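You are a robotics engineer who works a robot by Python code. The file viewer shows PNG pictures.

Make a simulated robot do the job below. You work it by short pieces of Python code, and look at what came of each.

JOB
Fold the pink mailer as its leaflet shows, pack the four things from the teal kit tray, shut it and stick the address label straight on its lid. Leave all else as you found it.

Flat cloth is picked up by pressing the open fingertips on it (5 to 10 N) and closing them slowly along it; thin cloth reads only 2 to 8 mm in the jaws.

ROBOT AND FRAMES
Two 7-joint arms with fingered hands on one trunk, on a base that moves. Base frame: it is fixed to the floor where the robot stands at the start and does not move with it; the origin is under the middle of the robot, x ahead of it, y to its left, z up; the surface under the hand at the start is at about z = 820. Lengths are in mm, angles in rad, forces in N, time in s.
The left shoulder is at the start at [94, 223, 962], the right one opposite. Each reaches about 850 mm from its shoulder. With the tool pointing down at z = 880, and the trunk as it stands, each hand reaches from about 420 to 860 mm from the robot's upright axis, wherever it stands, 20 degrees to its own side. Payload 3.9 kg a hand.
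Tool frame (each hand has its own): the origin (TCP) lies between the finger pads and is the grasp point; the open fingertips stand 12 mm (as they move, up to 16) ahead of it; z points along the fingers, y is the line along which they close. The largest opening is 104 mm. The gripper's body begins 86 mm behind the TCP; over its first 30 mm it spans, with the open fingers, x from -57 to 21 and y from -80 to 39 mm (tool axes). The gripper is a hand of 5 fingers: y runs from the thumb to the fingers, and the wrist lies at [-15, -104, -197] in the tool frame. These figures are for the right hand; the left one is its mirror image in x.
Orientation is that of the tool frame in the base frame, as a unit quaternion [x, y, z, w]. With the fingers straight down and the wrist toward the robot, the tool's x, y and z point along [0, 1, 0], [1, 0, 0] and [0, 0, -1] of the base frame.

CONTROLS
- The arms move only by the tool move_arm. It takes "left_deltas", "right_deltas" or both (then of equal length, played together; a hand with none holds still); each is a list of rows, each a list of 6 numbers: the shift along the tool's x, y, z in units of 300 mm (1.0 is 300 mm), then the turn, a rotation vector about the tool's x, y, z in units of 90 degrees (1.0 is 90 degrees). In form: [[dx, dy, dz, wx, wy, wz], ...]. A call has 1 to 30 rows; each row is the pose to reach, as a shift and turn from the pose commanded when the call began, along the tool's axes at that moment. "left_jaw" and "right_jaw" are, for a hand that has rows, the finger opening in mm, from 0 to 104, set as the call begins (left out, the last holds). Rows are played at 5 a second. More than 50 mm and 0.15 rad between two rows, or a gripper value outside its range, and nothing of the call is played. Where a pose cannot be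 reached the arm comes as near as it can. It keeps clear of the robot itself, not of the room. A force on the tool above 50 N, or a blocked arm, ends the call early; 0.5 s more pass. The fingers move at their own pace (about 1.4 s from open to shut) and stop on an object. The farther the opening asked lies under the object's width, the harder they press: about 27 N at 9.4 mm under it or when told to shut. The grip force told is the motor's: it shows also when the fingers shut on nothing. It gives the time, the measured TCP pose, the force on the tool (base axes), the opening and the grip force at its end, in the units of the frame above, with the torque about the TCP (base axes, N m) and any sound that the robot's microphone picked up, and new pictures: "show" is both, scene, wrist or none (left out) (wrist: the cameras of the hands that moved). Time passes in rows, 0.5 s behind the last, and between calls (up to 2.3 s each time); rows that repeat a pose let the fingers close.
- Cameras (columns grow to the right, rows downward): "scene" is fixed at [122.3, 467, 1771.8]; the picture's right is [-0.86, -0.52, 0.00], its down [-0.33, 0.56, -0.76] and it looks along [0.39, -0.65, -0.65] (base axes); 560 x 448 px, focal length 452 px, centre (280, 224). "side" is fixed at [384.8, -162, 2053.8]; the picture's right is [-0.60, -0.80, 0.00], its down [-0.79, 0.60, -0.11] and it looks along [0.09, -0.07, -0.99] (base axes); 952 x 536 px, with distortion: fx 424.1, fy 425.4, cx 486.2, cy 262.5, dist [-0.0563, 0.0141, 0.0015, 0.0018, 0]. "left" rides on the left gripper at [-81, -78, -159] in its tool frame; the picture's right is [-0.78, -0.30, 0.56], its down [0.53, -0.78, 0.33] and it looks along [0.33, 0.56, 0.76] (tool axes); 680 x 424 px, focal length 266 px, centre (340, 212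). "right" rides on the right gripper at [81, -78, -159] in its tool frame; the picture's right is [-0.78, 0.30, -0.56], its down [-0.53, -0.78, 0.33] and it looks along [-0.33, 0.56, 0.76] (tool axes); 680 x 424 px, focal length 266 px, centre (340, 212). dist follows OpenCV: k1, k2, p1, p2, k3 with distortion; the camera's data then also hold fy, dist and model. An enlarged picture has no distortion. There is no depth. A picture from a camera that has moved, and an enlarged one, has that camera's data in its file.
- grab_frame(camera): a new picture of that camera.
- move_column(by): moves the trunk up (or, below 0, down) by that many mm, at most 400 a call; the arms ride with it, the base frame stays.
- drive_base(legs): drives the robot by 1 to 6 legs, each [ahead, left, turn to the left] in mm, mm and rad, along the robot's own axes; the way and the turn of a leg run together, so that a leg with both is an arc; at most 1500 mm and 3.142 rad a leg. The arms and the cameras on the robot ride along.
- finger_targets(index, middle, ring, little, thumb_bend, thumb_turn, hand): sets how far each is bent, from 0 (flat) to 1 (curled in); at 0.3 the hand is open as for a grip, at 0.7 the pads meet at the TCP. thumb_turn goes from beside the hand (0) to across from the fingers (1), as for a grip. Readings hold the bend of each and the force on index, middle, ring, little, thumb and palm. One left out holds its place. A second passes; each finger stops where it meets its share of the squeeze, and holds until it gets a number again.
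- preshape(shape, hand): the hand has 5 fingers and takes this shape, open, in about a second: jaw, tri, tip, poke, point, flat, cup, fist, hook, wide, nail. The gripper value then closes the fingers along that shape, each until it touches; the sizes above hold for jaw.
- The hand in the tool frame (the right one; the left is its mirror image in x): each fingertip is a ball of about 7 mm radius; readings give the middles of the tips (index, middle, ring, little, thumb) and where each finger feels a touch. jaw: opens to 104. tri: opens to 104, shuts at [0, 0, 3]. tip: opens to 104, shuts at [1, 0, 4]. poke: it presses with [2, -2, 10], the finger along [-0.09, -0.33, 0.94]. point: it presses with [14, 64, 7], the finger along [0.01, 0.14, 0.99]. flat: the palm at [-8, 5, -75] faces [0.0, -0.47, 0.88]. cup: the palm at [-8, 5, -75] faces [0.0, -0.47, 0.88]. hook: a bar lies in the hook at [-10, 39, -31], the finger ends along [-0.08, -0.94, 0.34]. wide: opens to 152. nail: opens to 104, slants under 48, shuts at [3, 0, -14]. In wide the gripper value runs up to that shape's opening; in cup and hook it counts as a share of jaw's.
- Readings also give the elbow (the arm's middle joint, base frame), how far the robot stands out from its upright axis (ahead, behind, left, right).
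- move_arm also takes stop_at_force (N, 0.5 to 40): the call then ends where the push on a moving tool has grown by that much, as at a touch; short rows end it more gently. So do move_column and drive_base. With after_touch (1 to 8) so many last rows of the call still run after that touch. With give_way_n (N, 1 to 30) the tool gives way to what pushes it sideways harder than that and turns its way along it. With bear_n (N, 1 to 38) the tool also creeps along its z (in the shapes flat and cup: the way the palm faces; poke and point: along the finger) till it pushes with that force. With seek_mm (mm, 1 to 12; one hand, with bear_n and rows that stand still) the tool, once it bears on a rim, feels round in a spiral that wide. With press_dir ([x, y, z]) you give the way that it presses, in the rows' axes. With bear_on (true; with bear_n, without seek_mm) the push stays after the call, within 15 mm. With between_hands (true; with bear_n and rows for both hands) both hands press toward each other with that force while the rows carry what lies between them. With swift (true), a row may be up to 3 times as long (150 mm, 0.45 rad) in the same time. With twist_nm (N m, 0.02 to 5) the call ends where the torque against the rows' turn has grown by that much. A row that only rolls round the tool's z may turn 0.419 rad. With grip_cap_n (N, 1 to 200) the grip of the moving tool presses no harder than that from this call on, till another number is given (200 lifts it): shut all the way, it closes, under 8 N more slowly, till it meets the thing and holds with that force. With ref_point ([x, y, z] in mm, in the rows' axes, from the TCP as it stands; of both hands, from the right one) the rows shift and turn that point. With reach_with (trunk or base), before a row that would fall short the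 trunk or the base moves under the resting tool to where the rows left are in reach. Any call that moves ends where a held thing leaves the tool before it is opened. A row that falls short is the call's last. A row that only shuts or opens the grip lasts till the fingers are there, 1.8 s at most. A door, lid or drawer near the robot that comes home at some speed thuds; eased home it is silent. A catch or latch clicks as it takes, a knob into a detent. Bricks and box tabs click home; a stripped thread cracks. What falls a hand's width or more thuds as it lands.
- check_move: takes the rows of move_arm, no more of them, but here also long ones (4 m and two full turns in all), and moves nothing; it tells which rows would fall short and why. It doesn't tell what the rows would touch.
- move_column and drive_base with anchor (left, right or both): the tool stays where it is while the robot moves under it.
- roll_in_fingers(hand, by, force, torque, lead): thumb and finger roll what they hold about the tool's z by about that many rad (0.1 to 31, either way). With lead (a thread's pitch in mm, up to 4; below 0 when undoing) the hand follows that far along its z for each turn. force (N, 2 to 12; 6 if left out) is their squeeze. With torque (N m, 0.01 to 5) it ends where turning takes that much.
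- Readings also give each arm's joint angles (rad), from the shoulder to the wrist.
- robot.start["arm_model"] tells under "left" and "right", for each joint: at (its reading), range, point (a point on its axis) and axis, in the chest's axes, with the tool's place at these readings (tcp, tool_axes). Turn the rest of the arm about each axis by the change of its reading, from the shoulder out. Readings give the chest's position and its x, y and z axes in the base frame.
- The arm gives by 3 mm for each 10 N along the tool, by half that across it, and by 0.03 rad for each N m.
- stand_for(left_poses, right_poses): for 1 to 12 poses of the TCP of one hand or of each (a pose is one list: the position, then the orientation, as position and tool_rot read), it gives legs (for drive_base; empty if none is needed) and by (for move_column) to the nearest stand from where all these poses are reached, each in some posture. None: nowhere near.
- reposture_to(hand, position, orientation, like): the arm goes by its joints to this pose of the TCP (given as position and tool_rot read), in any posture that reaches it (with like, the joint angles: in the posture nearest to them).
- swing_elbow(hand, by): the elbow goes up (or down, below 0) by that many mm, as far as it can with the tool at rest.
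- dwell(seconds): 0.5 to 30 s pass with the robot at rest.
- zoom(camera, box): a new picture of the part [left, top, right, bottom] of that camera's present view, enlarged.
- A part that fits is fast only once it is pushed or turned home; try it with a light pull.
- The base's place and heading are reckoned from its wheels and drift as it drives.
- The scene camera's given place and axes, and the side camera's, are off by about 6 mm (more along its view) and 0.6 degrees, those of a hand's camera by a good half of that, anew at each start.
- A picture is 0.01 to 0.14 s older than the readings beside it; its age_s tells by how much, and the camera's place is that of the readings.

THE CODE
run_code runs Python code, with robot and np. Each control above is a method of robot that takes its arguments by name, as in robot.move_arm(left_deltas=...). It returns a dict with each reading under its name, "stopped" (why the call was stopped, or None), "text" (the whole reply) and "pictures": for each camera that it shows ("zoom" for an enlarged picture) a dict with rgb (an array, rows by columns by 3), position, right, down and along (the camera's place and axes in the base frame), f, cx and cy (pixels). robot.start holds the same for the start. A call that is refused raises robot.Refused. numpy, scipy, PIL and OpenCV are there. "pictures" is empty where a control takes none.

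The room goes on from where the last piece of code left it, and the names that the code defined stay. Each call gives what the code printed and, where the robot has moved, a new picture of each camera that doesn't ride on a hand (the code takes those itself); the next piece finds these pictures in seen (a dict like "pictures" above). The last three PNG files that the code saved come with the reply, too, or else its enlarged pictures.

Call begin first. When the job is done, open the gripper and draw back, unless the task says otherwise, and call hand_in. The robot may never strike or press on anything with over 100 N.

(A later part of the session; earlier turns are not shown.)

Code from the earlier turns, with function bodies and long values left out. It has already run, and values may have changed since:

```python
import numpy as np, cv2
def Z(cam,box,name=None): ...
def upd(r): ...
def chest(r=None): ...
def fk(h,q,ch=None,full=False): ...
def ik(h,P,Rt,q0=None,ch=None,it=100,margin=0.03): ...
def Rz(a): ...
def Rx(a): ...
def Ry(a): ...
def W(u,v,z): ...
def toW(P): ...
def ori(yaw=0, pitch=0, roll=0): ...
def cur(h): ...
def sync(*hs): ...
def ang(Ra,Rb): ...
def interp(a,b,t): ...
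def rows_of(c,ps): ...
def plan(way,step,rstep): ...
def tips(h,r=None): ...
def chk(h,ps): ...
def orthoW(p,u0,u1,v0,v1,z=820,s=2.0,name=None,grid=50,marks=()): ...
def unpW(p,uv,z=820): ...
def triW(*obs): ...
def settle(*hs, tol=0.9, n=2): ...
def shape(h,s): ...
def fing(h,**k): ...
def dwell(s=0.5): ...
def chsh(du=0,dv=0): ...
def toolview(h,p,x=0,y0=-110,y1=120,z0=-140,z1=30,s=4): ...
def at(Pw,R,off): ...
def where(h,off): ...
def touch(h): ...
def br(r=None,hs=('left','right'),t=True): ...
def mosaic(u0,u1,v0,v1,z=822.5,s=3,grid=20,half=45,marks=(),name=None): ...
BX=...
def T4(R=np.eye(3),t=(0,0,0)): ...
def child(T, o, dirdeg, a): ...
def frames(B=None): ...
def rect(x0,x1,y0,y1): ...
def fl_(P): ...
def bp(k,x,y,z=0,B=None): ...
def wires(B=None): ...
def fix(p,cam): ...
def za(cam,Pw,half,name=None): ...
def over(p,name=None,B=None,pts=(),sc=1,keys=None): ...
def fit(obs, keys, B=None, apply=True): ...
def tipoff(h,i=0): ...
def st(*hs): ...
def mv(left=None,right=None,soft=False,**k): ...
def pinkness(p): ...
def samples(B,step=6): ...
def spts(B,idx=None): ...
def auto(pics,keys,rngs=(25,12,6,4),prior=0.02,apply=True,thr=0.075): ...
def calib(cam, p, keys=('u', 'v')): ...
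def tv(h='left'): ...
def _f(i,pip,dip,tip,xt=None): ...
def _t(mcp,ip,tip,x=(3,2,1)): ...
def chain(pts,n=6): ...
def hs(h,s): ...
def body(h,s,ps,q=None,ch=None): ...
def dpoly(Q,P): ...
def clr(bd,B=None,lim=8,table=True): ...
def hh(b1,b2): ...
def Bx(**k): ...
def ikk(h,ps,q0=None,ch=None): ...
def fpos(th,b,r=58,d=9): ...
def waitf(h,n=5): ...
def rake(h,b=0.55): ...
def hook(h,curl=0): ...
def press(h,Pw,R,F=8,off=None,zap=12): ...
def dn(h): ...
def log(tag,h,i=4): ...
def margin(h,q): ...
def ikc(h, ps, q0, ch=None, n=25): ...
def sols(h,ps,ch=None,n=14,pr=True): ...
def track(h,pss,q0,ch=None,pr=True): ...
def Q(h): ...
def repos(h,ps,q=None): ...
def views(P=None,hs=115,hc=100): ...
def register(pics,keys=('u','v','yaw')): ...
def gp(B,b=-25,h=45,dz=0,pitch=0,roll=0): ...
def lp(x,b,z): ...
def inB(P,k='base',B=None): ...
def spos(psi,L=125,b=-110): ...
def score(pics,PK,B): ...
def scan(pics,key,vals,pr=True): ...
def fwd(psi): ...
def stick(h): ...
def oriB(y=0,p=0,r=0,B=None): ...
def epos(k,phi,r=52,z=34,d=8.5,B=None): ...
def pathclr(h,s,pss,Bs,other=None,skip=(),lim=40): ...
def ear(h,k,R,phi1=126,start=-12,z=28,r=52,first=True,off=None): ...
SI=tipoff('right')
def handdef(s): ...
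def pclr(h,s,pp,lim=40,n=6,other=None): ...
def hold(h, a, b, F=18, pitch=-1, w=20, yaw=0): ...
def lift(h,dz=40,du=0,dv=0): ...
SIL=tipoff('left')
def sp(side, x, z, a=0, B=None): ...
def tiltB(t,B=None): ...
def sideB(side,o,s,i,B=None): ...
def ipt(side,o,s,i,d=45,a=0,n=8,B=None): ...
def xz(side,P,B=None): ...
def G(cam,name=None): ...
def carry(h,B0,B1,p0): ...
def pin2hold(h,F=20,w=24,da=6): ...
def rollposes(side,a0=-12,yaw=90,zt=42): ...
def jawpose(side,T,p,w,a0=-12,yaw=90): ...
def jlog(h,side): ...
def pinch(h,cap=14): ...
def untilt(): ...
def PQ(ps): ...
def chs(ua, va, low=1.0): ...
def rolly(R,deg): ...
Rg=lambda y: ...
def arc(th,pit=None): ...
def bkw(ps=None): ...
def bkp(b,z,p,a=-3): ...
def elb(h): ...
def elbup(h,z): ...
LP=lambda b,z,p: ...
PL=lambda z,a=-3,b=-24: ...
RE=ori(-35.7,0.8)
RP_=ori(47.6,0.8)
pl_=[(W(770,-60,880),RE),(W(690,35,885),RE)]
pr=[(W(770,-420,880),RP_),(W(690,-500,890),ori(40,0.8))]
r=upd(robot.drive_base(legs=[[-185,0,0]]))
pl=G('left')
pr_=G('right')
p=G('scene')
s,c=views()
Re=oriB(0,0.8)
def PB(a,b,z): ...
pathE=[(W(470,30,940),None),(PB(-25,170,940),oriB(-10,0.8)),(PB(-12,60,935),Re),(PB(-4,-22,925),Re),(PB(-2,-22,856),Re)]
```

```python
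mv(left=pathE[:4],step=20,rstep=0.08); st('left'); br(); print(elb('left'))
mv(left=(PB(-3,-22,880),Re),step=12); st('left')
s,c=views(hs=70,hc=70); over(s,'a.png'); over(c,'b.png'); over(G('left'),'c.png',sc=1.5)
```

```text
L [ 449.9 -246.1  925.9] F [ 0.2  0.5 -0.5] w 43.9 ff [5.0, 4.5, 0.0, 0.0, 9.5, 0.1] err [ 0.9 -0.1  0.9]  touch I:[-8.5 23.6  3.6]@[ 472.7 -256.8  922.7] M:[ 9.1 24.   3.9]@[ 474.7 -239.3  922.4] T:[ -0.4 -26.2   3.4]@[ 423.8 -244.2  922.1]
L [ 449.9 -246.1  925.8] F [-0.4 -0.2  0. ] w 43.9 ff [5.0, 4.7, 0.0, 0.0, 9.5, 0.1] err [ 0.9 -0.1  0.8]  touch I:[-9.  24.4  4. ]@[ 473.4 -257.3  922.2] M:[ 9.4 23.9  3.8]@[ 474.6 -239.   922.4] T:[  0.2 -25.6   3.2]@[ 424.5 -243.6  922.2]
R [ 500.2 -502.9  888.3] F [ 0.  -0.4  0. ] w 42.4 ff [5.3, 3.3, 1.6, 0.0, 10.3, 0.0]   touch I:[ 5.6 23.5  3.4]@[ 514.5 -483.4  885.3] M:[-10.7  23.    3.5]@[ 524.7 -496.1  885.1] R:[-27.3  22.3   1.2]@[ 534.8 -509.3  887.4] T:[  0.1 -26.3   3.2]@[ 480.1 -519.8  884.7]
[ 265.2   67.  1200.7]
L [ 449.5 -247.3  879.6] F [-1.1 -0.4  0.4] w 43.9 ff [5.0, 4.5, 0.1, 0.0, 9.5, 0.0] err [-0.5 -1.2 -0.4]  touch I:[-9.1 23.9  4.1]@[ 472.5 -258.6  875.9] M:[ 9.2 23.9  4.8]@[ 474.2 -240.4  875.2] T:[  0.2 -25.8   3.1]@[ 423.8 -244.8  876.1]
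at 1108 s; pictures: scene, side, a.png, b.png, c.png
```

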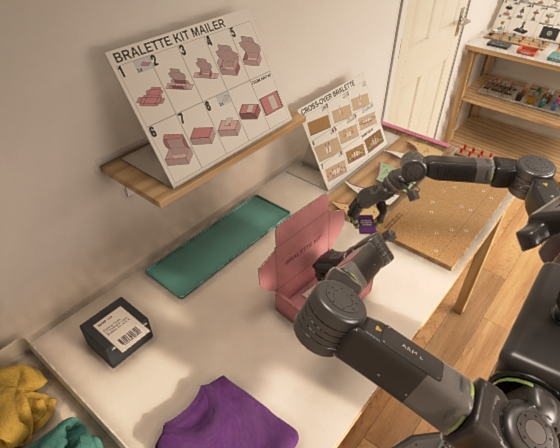

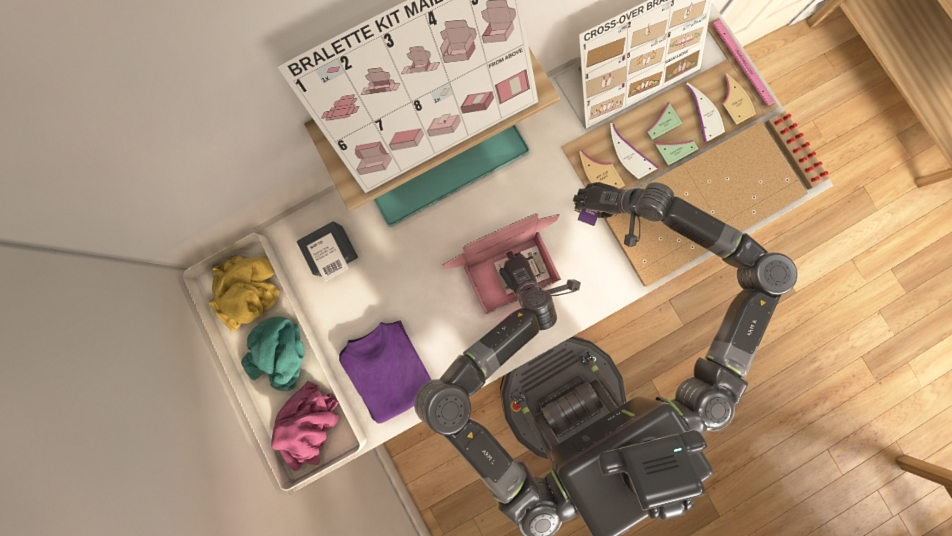

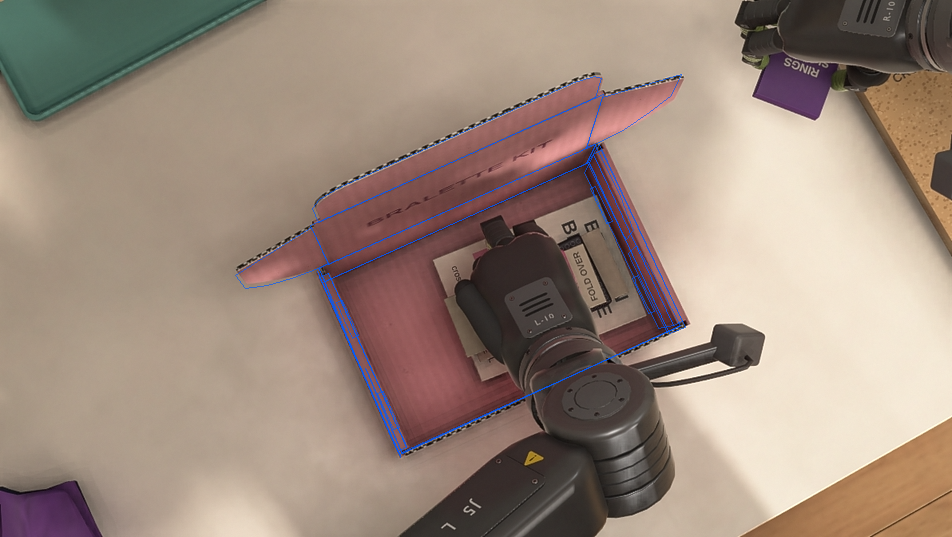

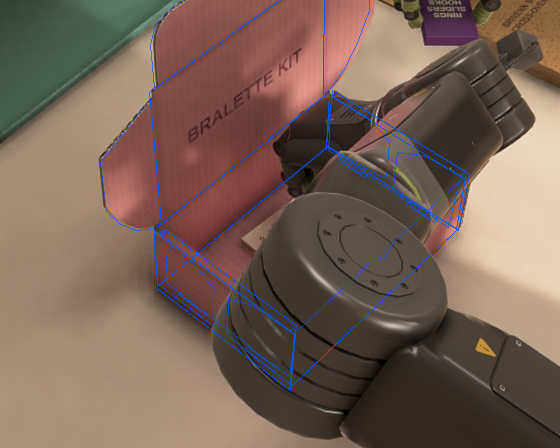

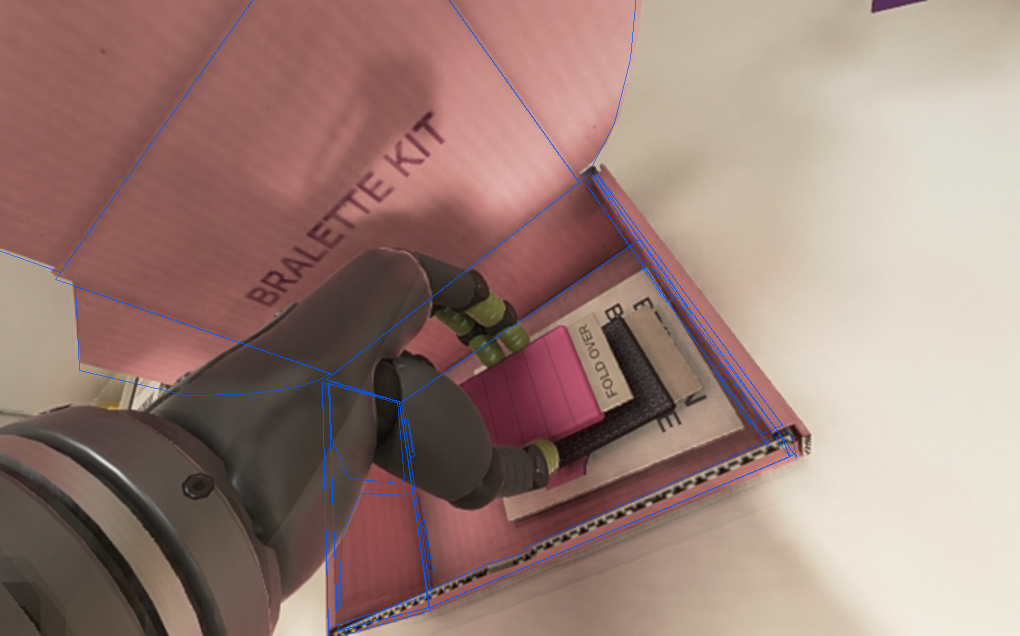

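```python
mv(left=(PB(-3,-24,864),Re),step=8,quiet=True)
r=mv(left=(PB(-3,-24,851),Re),step=1.5,stop_at_force=1.5)
```

```text
L [ 450.3 -247.   852. ] F [0.3 0.4 0.9] w 43.9 ff [5.1, 4.6, 0.0, 0.0, 9.3, 0.0] err [0.5 1.1 1. ]  touch I:[-8.9 24.7  4.6]@[ 474.2 -258.1  847.8] M:[ 8.5 23.5  4. ]@[ 474.6 -240.7  848.4] T:[  0.1 -25.3   3. ]@[ 425.2 -244.6  848.6]
at 1111 s; pictures: scene, side
```

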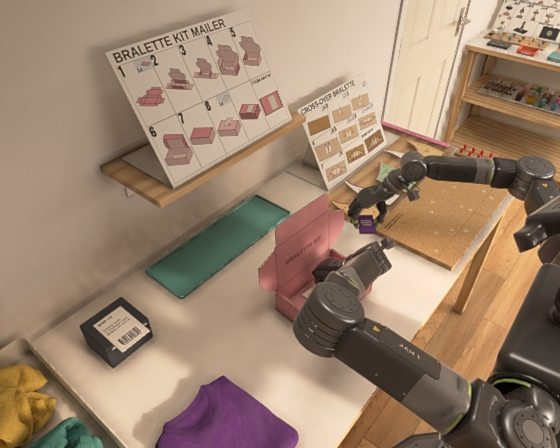

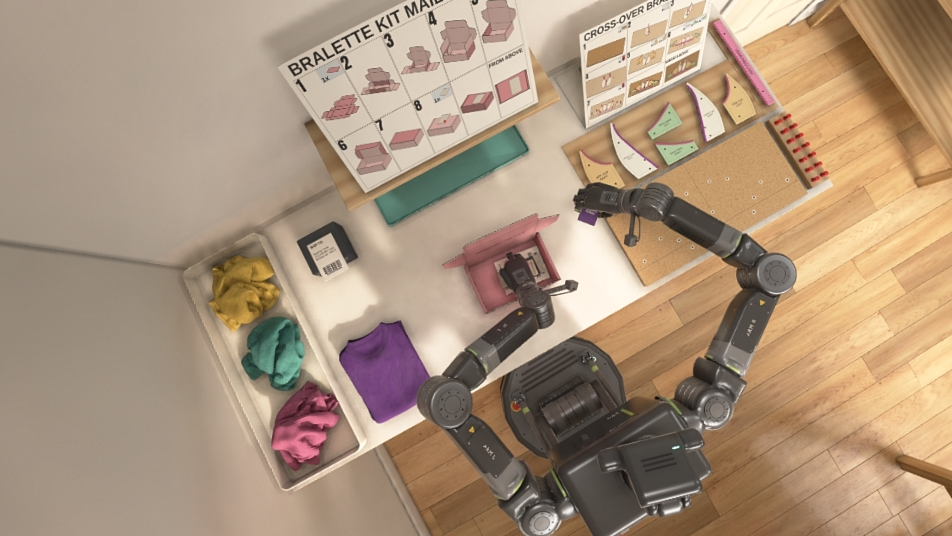

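```python
r=mv(left=(PB(-3,-24,847),Re),step=1,stop_at_force=1.5)
dwell(1); br(hs=['left'])
Z('left',[280,150,520,380],'a.png');
```

```text
L [ 450.9 -247.2  851.8] F [-0.3  0.6  0.8] w 44.1 ff [4.8, 4.6, 0.1, 0.0, 9.8, 0.1]   touch I:[-9.4 22.5  3.7]@[ 472.5 -258.6  848.5] M:[ 9.6 24.5  4.3]@[ 476.2 -239.9  847.9] T:[ -0.9 -25.4   2.2]@[ 425.5 -245.8  849.2]
  STOP: stopped in row 2 (left hand): the force on the tool changed by as much as was asked; the commanded pose now li
L [ 450.7 -249.9  853.2] F [-0.3  0.3  1. ] w 44.1 ff [4.8, 4.8, 0.1, 0.0, 9.6, 0.0]   touch I:[-9.2 24.5  4. ]@[ 474.3 -261.3  849.6] M:[ 9.3 24.5  4.4]@[ 476.  -242.9  849.2] T:[ -0.4 -25.8   3.2]@[ 425.  -247.9  849.6]
at 1113 s; pictures: scene, side, a.png
```

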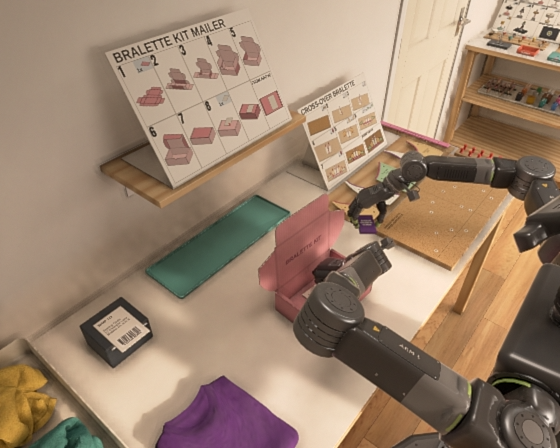

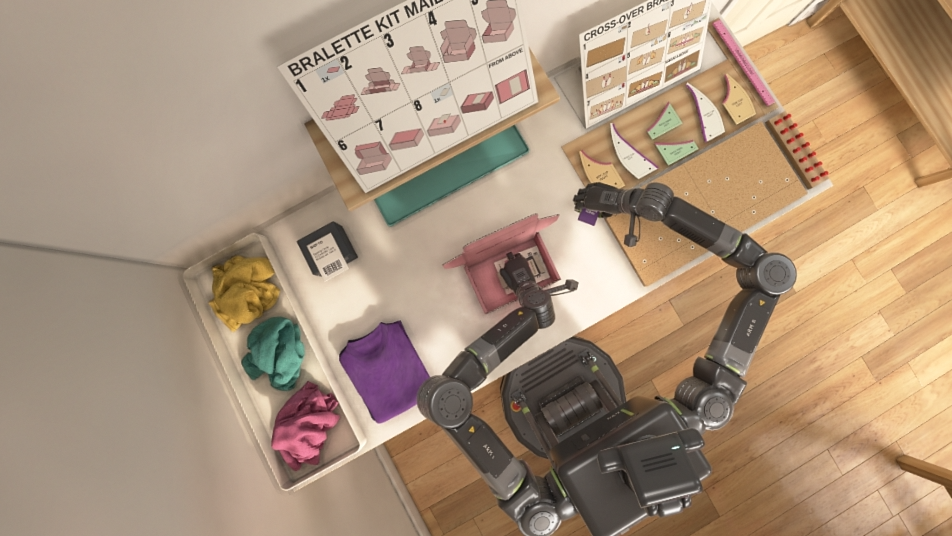

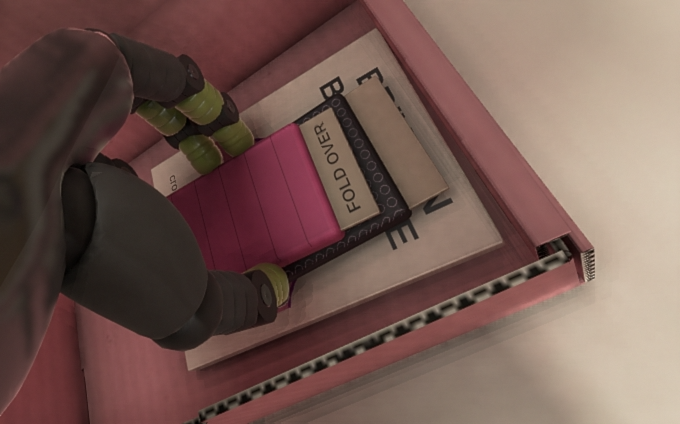

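```python
sync('left'); mv(left=(None,None),hold=4,lj=60,soft=True); 
lift('left',25); mv(left=(None,None),hold=1,grip_cap_n=200,quiet=True); lift('left',55,du=-10)
p=G('left'); over(p,'a.png',sc=1.5)
mv(left=[(PB(-25,110,945),None),(PB(-30,190,945),None)],step=25); st('left')
s,c=views(hs=55,hc=60); over(s,'b.png')
```

```text
L [ 450.7 -250.1  852.9] F [0.2 0.1 0.3] w 60.2 ff [0.0, 0.0, 0.0, 0.0, 0.1, 0.1] err [ 0.  -0.2 -0.3] 
L [442.2 -30.8 946.6] F [-0.7 -0.8  0.2] w 60.4 ff [0.0, 0.0, 0.1, 0.0, 0.1, 0.0] err [-0.1  1.8  1.6]
at 1122 s; pictures: scene, side, a.png, b.png
```

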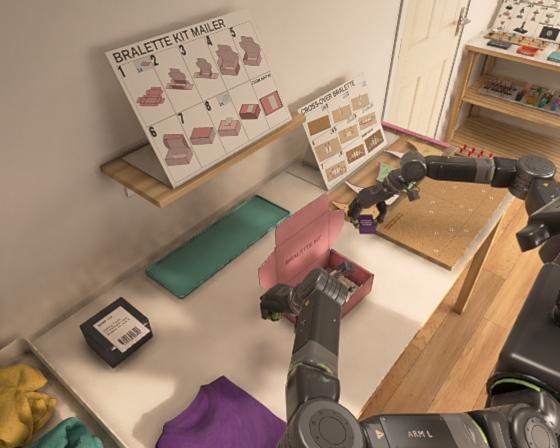

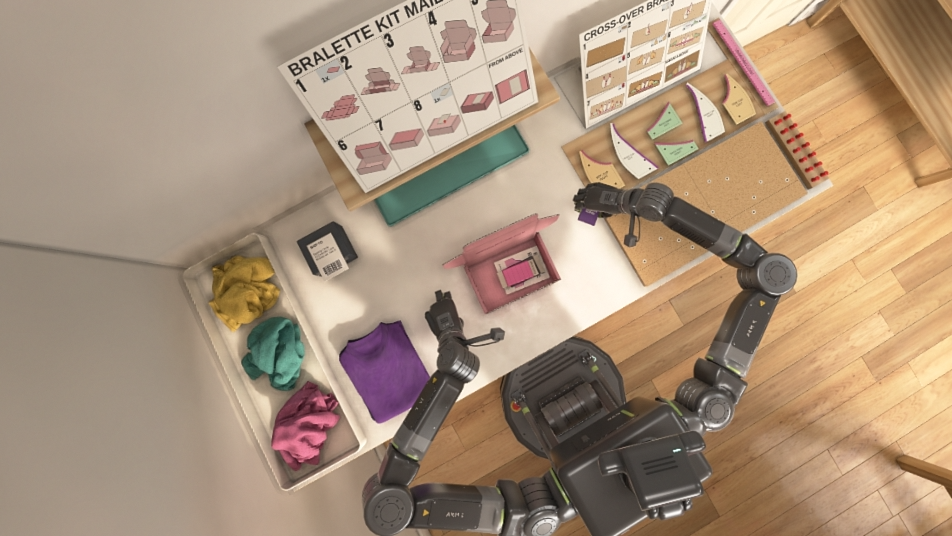

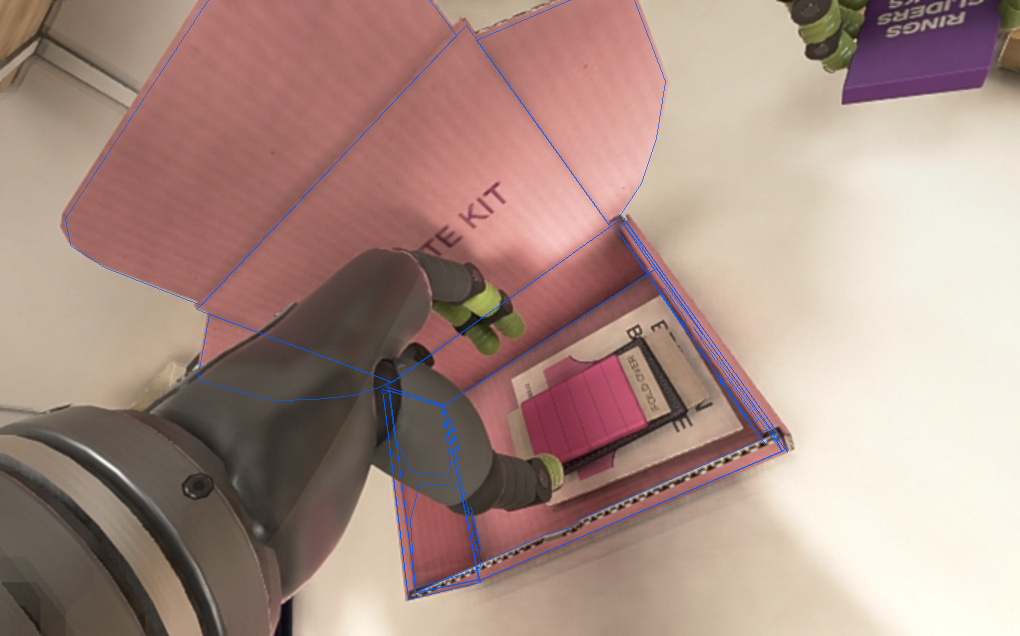

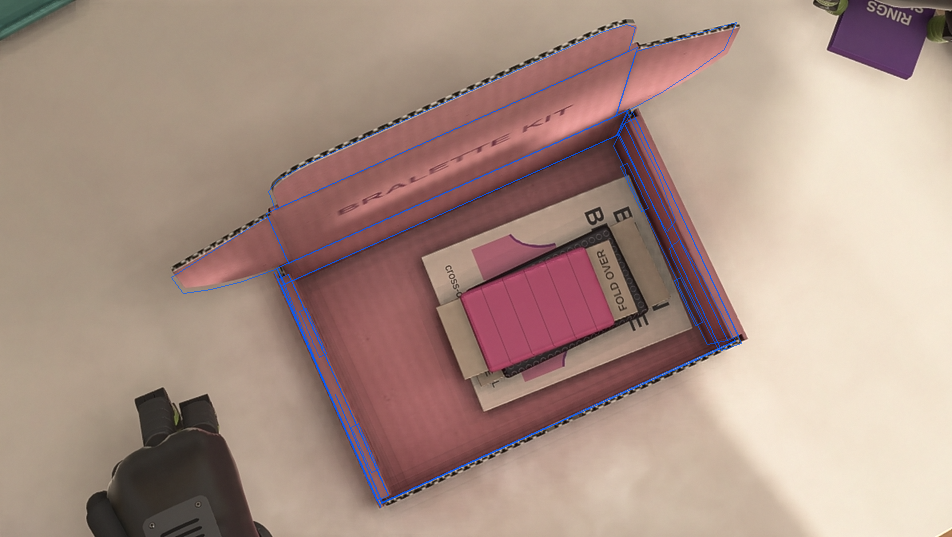

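```python
def ab(P,B=None):
    F=frames(B)['base']; return (np.asarray(P)-F[:3,3])@F[:3,:3]
for n,uv,z in (('book FR',(692,329),830),('book BR',(627,177),830),('book BL',(422,256),830),('book FL',(484,410),830),('el BL',(462,294),852),('el BR',(583,248),852),('el FR',(613,323),852),('el FL',(491,371),852),('card L',(437,306),846),('card L2',(466,379),846)):
    print(n,ab(unpW(s,uv,z)))
for n,uv,z in (('book FR',(741,428),830),('book BR',(657,297),830),('book BL',(512,377),830)):
    print(n,ab(unpW(p,np.array(uv)/1.5,z)))
P=bp('base',0,-95,10)
z=za('side',P,22); over(z,'a.png')
```

```text
book FR [ -53.9 -100.5    8.5]
book BR [  45.2 -104.     8.5]
book BL [52.5 28.4  8.5]
book FL [-46.6  32.9   8.5]
el BL [20.3 17.6 30.5]
el BR [ 15.7 -58.7  30.5]
el FR [-31.7 -56.1  30.5]
el FL [-27.8  20.9  30.5]
card L [20.3 33.6 24.5]
card L2 [-25.9  35.9  24.5]
book FR [-53.7 -99.6   8.5]
book BR [  46.2 -101.5    8.5]
book BL [53.8 28.7  8.5]
at 1122 s; pictures: a.png
```

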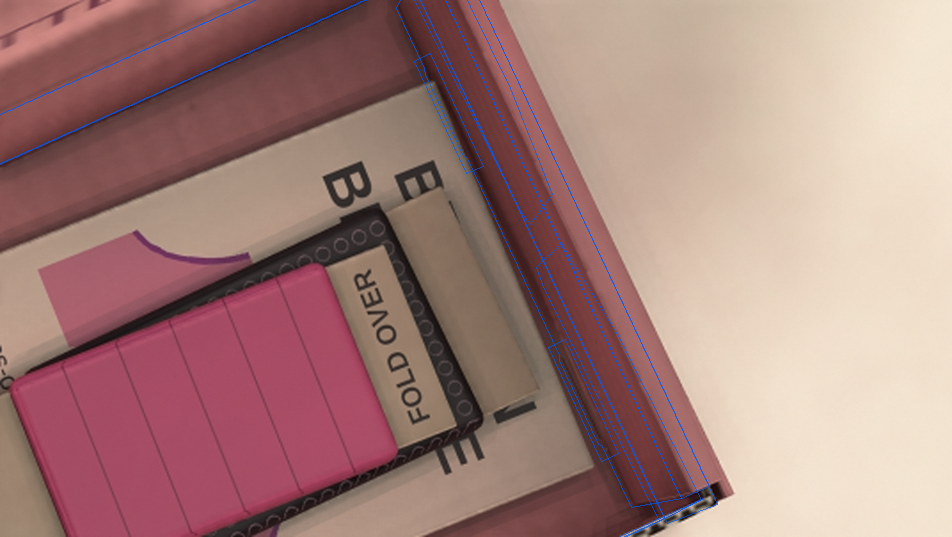

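```python
Rp=oriB(-2,0.8)
pathP=[(W(470,-490,935),None),(W(430,-440,945),oriB(22,0.8)),(PB(-22,-120,940),oriB(5,0.8)),(PB(-8,-14,930),Rp),(PB(-4,-14,882),Rp)]
m=pclr('right','jaw42',pathP,other=body('left','tri60',cur('left')))
chk('right',[(p[0],cur('right')[1] if p[1] is None else p[1]) for p in pathP])
assert m>8
mv(right=pathP[:4],step=20,rstep=0.08); st('right')
mv(right=pathP[4],step=12); st('right'); br()
s,c=views(hs=60,hc=70); over(s,'a.png'); over(G('right'),'c.png',sc=1.5)
```

```text
right clear [(99,), (317.0, 'cam', 'cam'), (99,), (220.0, 'cam', 'cam'), (37.1, 'ro', 'T'), (92.2, 'cam', 'cam'), (34.1, 'rs', 'M'), (-13.0, 'cam', 'cam'), (20.4, 'f', 'T'), (-13.0, 'cam', 'cam')]
every row is in reach
right fingertips at the last pose, as now bent (base frame): [[443.0, -296.0, 878.0], [439.0, -312.0, 878.0], [435.0, -328.0, 882.0], [427.0, -341.0, 894.0], [383.0, -286.0, 878.0]]
Traceback (most recent call last):
  File "code188", line 5, in <module>
    assert m>8
           ^^^
AssertionError
at 1122 s; pictures: scene, side
```

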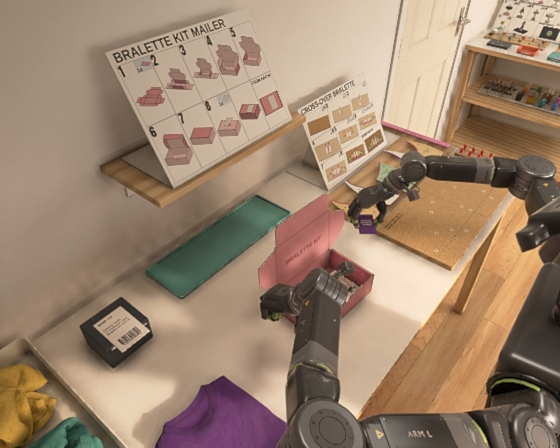

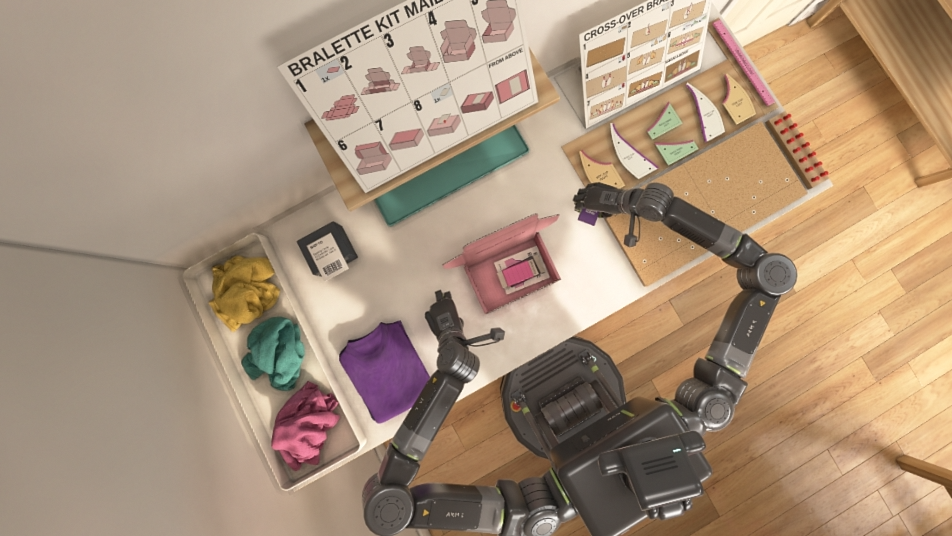

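```python
mv(left=(PB(-30,275,960),oriB(-15,0.8)),step=25); st('left')
m=pclr('right','jaw42',pathP,other=body('left','tri60',cur('left')))
assert m>8
mv(right=pathP[:4],step=20,rstep=0.08); st('right')
mv(right=pathP[4],step=12); st('right'); br()
s,c=views(hs=60,hc=70); over(s,'a.png'); over(G('right'),'c.png',sc=1.5)
```

```text
L [450.4  49.  958.2] F [-0.2  0.2 -0.1] w 60.4 ff [0.0, 0.0, 0.0, 0.1, 0.1, 0.0] err [ 0.3 -3.  -1.8] 
right clear [(99,), (428.8, 'cam', 'cam'), (99,), (331.0, 'cam', 'cam'), (37.1, 'ro', 'T'), (204.0, 'cam', 'cam'), (34.1, 'rs', 'M'), (95.2, 'cam', 'cam'), (20.4, 'f', 'T'), (95.2, 'cam', 'cam')]
R [ 444.5 -236.6  930. ] F [-0.3  0.8 -0.1] w 41.7 ff [4.9, 3.4, 1.4, 0.1, 9.8, 0.0] err [-1.2  1.2  0. ]  touch I:[ 5.1 23.1  3.9]@[ 468.1 -234.4  926.5] M:[-11.3  23.2   3.6]@[ 466.2 -250.7  926.7] R:[-27.5  22.4   1.4]@[ 463.3 -266.6  928.8] T:[ -0.3 -26.4   3.5]@[ 418.3 -233.5  926.1]
R [ 451.5 -239.5  882.1] F [ 0.3  0.6 -0.1] w 41.7 ff [4.9, 3.5, 1.4, 0.1, 9.7, 0.0] err [ 1.8 -1.4  0.1]  touch I:[ 5.4 23.4  4.2]@[ 475.5 -237.   878.2] M:[-10.6  23.2   4.2]@[ 473.3 -252.9  878.2] R:[-26.4  22.    0.7]@[ 470.1 -268.4  881.7] T:[  0.3 -27.1   3.6]@[ 424.8 -235.8  878.1]
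L [450.   54.2 960.1] F [-0.7 -0.6  0. ] w 60.4 ff [0.0, 0.0, 0.1, 0.0, 0.0, 0.0] err [-0.1  2.2  0.1] 
R [ 449.2 -236.8  881.8] F [0.7 0.3 0.4] w 41.7 ff [4.8, 3.5, 1.4, 0.0, 9.7, 0.0] err [-0.5  1.3 -0.2]  touch I:[ 6.1 23.3  4.6]@[ 473.1 -233.6  877.5] M:[-11.3  23.    4.7]@[ 470.6 -250.8  877.4] R:[-27.2  21.7   1. ]@[ 467.3 -266.5  881.1] T:[  0.4 -27.1   3.1]@[ 422.4 -233.   878.3]
at 1134 s; pictures: scene, side, a.png, c.png
```

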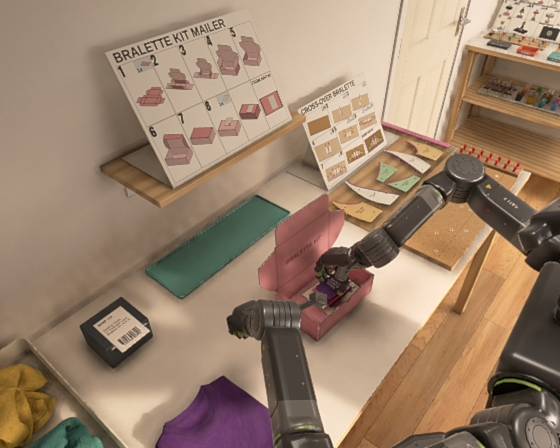

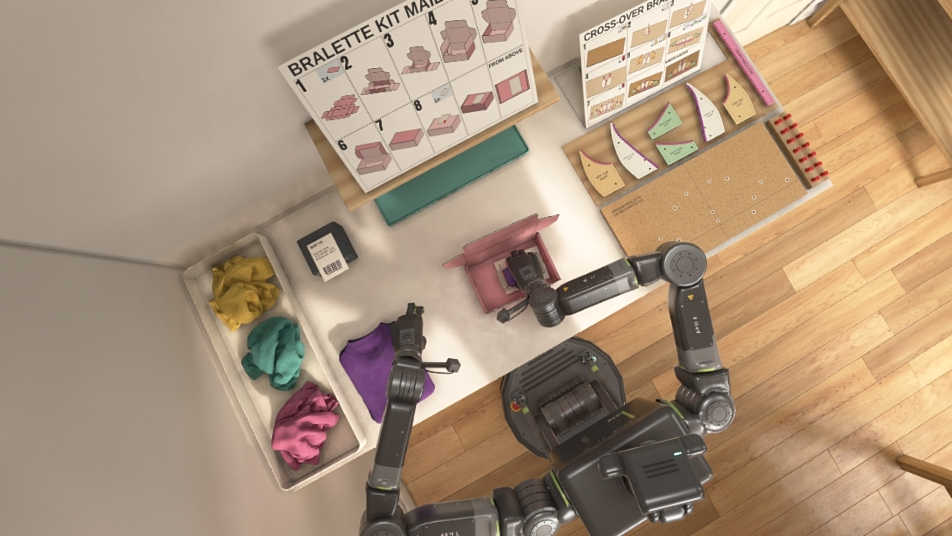

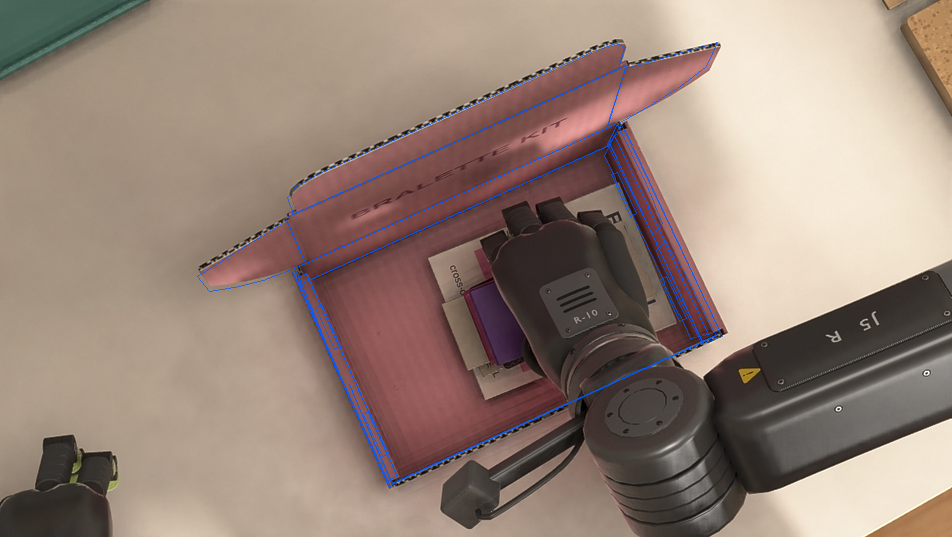

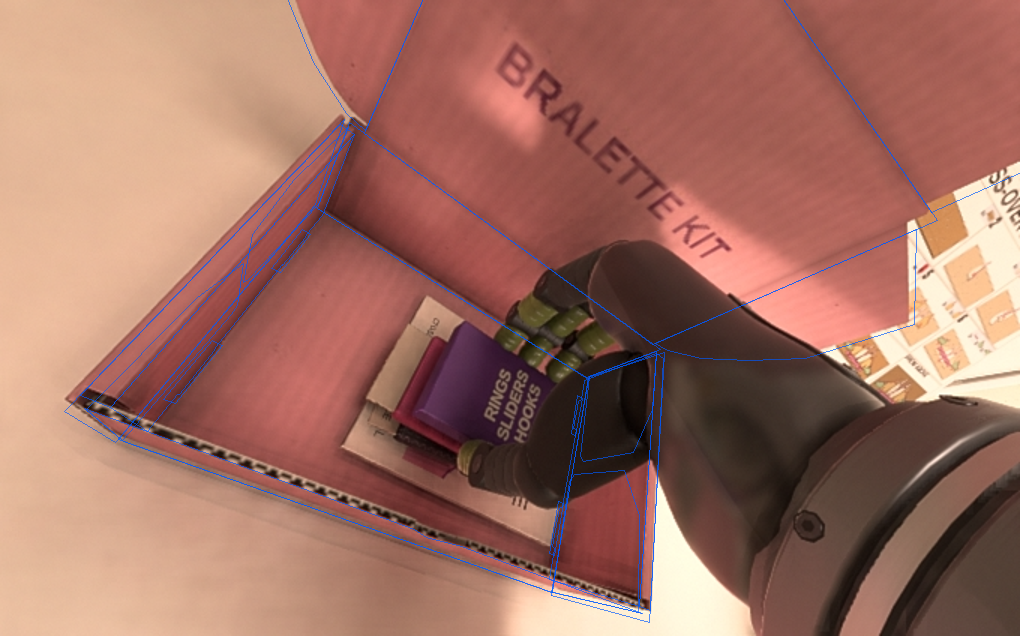

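```python
mv(right=(PB(-4,-15,873),Rp),step=8,quiet=True)
r=mv(right=(PB(-4,-15,858),Rp),step=1.2,stop_at_force=2)
dwell(0.6); br(hs=['right'])
```

```text
R [ 448.6 -237.4  862. ] F [ 0.   0.4 -0.4] w 43.2 ff [5.4, 3.2, 1.6, 0.0, 10.4, 0.0]   touch I:[ 6.1 22.7  4. ]@[ 471.9 -234.2  858.3] M:[-11.5  22.4   3.5]@[ 469.4 -251.7  858.8] R:[-27.   22.7   1.4]@[ 467.7 -267.1  860.9] T:[ -0.4 -27.4   2.8]@[ 421.4 -234.4  858.8]
  STOP: stopped in row 11 (right hand): the force on the tool changed by as much as was asked; the commanded pose now 
R [ 448.6 -237.4  862.1] F [-0.2 -0.1  0.4] w 43.2 ff [5.4, 3.1, 1.6, 0.1, 10.3, 0.1]   touch I:[ 6.4 22.6  3.2]@[ 471.8 -233.9  859.2] M:[-10.5  23.1   4.3]@[ 470.2 -250.8  858.1] R:[-26.9  23.1   1.1]@[ 468.1 -267.   861.3] T:[  0.1 -27.1   2.9]@[ 421.7 -233.9  858.8]
at 1139 s; pictures: scene, side
```

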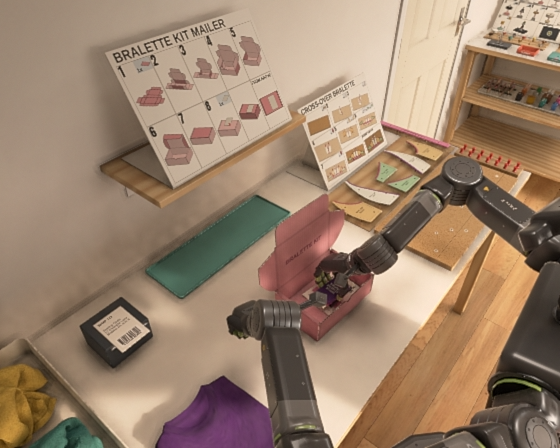

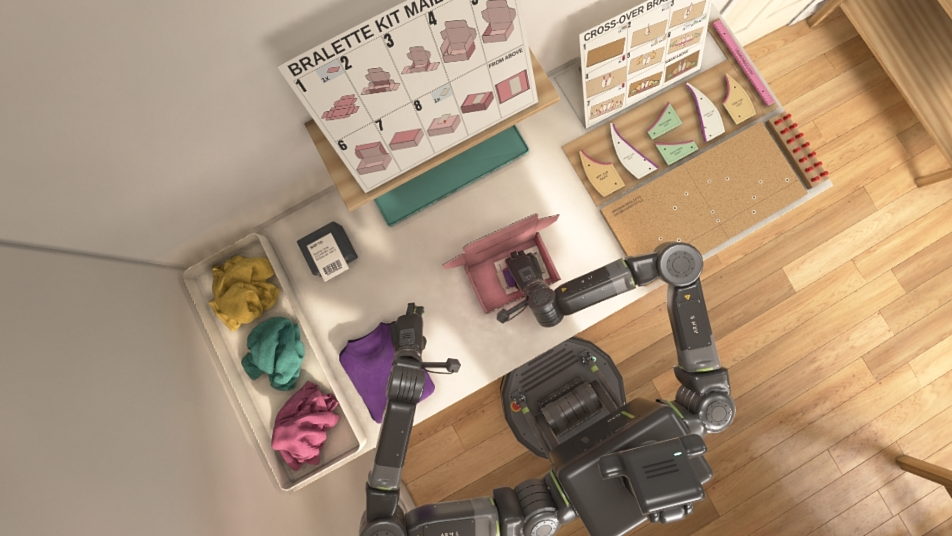

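```python
sync('right'); mv(right=(None,None),hold=4,rj=60,soft=True); 
lift('right',25); mv(right=(None,None),hold=1,grip_cap_n=200,quiet=True); lift('right',50,du=-10)
p=G('right'); over(p,'a.png',sc=1.5)
mv(right=[(PB(-25,-110,945),None),(PB(-30,-210,950),oriB(20,0.8))],step=25); st('right')
s,c=views(hs=55,hc=60); over(s,'b.png'); over(c,'c.png')
```

```text
R [ 448.7 -237.4  862.1] F [0.2 0.1 0.2] w 59.3 ff [0.0, 0.1, 0.0, 0.1, 0.1, 0.0] err [0.1 0.  0. ] 
R [ 407.8 -433.3  953.8] F [ 0.1  0.5 -0.5] w 59.3 ff [0.0, 0.0, 0.1, 0.0, 0.0, 0.0] err [ 1.8 -2.4  3.8]
at 1147 s; pictures: scene, side, a.png, b.png, c.png
```

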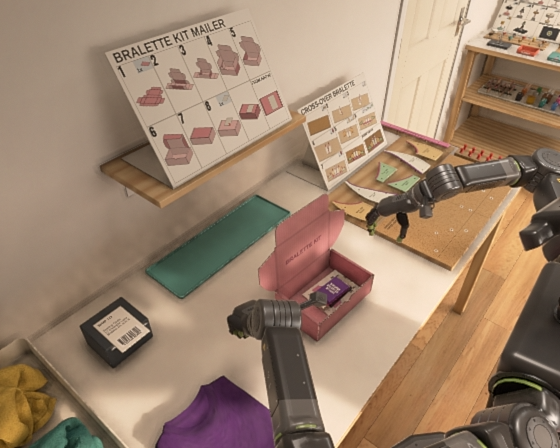

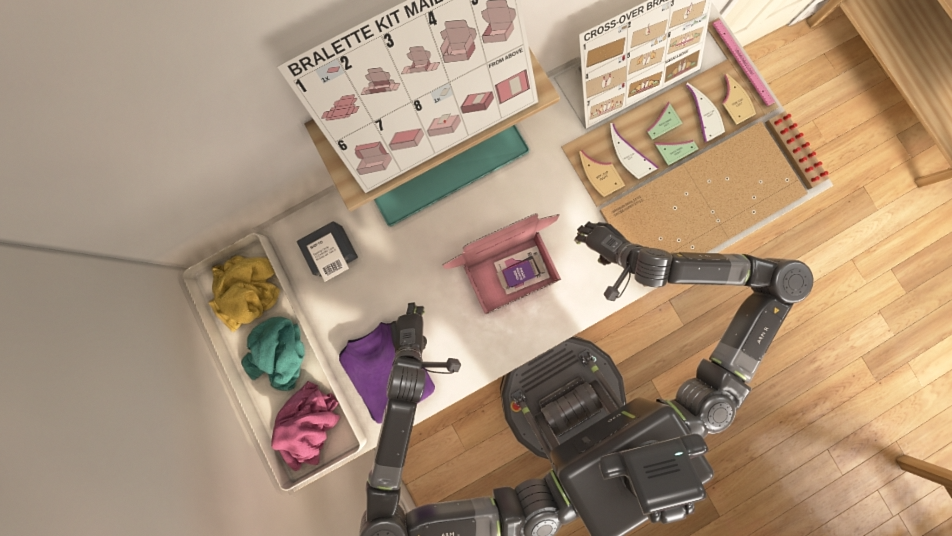

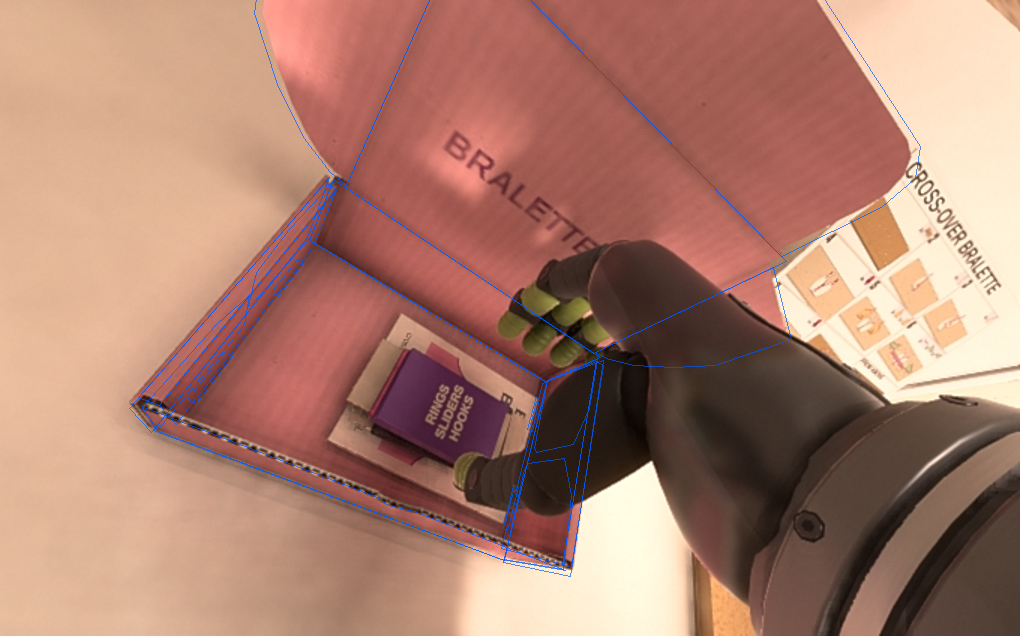

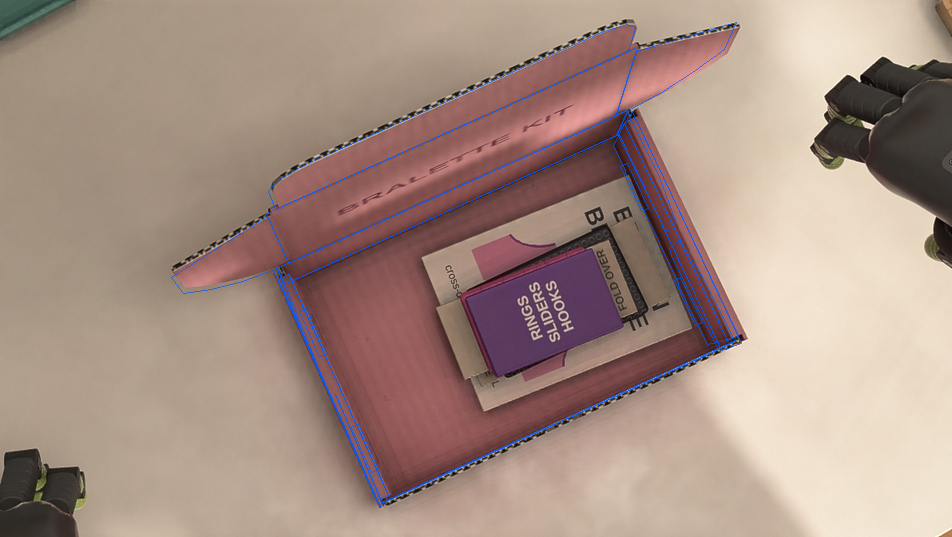

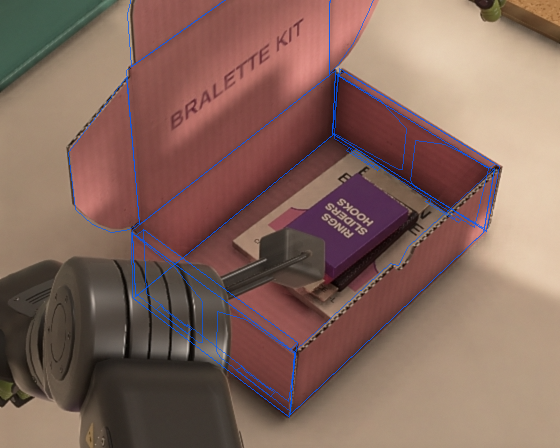

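```python
src='''
def dpos(k,phi,lid,r=45,l=58,d=8.0,B=None):
    B=dict(B or BX); B[k]=phi; B['lid']=lid
    return bp(k,r,(l if k=='dr' else -l),-d,B),B
def dsweep(k,seq,r=45,l=58,pitch=0):
    g=1 if k=='dr' else -1; off=SI if k=='dr' else SIL; o=[]
    for phi,lid,y in seq:
        P,B=dpos(k,phi,lid,r,l); o.append((at(P,oriB(g*y,pitch),off),B))
    return o
'''
open('h24.py','w').write(src); exec(src)
print(SI,SIL,chest()[0],toW(chest()[0]))
seq=[(-14,-2,88),(3,-2,88),(15,6,88),(30,14,86),(45,15,84),(60,12,82),(75,7,80),(90,2,76),(105,-3,72),(120,-9,68)]
sw=dsweep('dr',seq)
offh=np.array([2.5,7+13,4.]); ph=at(bp('base',-47,53,8),oriB(0,-1),offh)
print('hold',clr(body('left','jaw26',ph),lim=10))
for (ps,B),q in zip(sw,seq):
    bd=body('right','stick',ps)
    print(q,toW(ps[0]),ab(where_:=toW(ps[0]+ps[1]@SI)),[c for c in clr(bd,B,lim=12)][:4],hh(bd,body('left','jaw26',ph))[0], clr(body('left','jaw26',ph),B,lim=40)[-1:])
track('right',[p for p,B in sw],Q('right'))
```

```text
[ 12.   96.  -24.3] [-12.1  96.1 -24.6] [ -94.3 -206.4 1083.4] [ -66.5 -216.9 1083.4]
hold [(-0.8, 'base', 'M'), (1.2, 'base', 'I'), (1.2, 'table', 'M'), (3.2, 'base', 'R'), (3.2, 'table', 'I'), (3.2, 'table', 'T'), (3.3, 'li', 'L'), (3.3, 'ls', 'L'), (5.2, 'table', 'R'), (5.5, 'f', 'T'), (7.7, 'fl', 'L'), (8.5, 'base', 'T')]
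(-14, -2, 88) [ 539.  -474.2  922. ] [  97.7 -144.7  124.8] [(-5.3, 'dr', 'I')] 214.2 [(39.2, 'fl', 'M')]
(3, -2, 88) [ 525.8 -476.7  923. ] [  84.8 -148.4  125.8] [(-1.5, 'dr', 'I')] 209.9 [(39.2, 'fl', 'M')]
(15, 6, 88) [ 508.2 -475.3  923.3] [  67.1 -148.5  126.1] [(0.2, 'dr', 'I')] 200.9 [(39.2, 'fl', 'M')]
(30, 14, 86) [ 485.8 -470.9  919.3] [  47.8 -146.   122.1] [(0.2, 'dr', 'I')] 189.2 [(39.2, 'fl', 'M')]
(45, 15, 84) [ 471.7 -464.2  916.6] [  36.5 -140.5  119.4] [(0.2, 'dr', 'I')] 179.3 [(39.2, 'fl', 'M')]
(60, 12, 82) [ 463.1 -455.4  917. ] [  30.5 -132.4  119.8] [(0.2, 'dr', 'I')] 169.7 [(39.2, 'fl', 'M')]
(75, 7, 80) [ 458.9 -444.8  920.2] [  28.8 -122.4  123. ] [(0.2, 'dr', 'I')] 160.2 [(39.2, 'fl', 'M')]
(90, 2, 76) [ 454.6 -432.4  924. ] [  30.1 -111.   126.8] [(0.2, 'dr', 'I')] 151.1 [(39.2, 'fl', 'M')]
(105, -3, 72) [ 453.9 -419.3  927.7] [ 34.8 -99.1 130.5] [(0.2, 'dr', 'I')] 143.4 [(39.2, 'fl', 'M')]
(120, -9, 68) [ 457.7 -406.4  931. ] [ 44.1 -87.4 133.8] [(0.2, 'dr', 'I')] 139.0 [(39.2, 'fl', 'M')]
    1.66  0.66 -1.31  0.88  2.00 -1.51 -1.20 m 0.50 elbow [ 244.3 -622.8 1073.5]
    1.62  0.71 -1.24  0.98  1.96 -1.51 -1.15 m 0.49 elbow [ 234.5 -636.  1064.9]
    1.60  0.77 -1.22  1.10  1.95 -1.49 -1.10 m 0.51 elbow [ 221.7 -651.6 1060. ]
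    1.55  0.85 -1.18  1.27  1.93 -1.45 -0.99 m 0.56 elbow [ 203.4 -670.4 1051. ]
    1.51  0.89 -1.15  1.38  1.91 -1.41 -0.90 m 0.60 elbow [ 192.4 -680.1 1045.3]
    1.49  0.91 -1.13  1.45  1.88 -1.38 -0.82 m 0.63 elbow [ 186.9 -684.7 1042.7]
    1.49  0.91 -1.13  1.50  1.86 -1.35 -0.75 m 0.65 elbow [ 185.8 -685.5 1042.4]
    1.49  0.92 -1.12  1.57  1.81 -1.31 -0.62 m 0.69 elbow [ 184. -687. 1042.]
    1.49  0.92 -1.12  1.62  1.76 -1.28 -0.50 m 0.72 elbow [ 185.7 -685.7 1042.8]
    1.50  0.90 -1.13  1.64  1.70 -1.26 -0.39 m 0.75 elbow [ 190.7 -681.5 1044.6]
at 1147 s; pictures: none, as the robot has not moved
```

```python
mv(right=(PB(-10,-290,950),oriB(55,0)),step=25); st('right')
stick('right'); shape('left','jaw'); waitf('left')
R0=oriB(88,0)
pre=at(bp('base',100,-200,125),R0,SI)
pclr('right','stick',[pre])
mv(right=pre,step=25); st('right'); print(elb('right'))
mv(left=(None,None),hold=5,lj=40,quiet=True)
p1=at(bp('base',-47,53,1+95),oriB(0,-1),offh)
pclr('left','jaw40',[(PB(-55,200,950),oriB(0,-1)),p1],other=body('right','stick',cur('right')))
```

```text
R [ 418.9 -514.1  944.6] F [-0.7 -0.6 -0.3] w 59.3 ff [0.0, 0.0, 0.1, 0.0, 0.1, 0.0] err [ 0.3 -1.7 -5.4] 
[[11.7, 96.0, -24.6], [-9.5, -6.7, -57.4], [-25.3, -9.4, -62.0], [-36.1, -10.3, -66.1], [18.3, 30.0, -26.8]]
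right clear [(28.9, 'dr', 'I')]
R [ 537.6 -528.5  922.5] F [ 0.1  0.4 -0.7] w 51.2 ff [0.1, 0.0, 0.1, 0.0, 0.0, 0.0] err [1.4 1.  0.3] 
[ 235.6 -640.5 1091.7]
left clear [(99,), (390.1, 'cam', 'I'), (25.8, 'li', 'M'), (257.9, 'I', 'I')]
at 1163 s; pictures: scene, side
```

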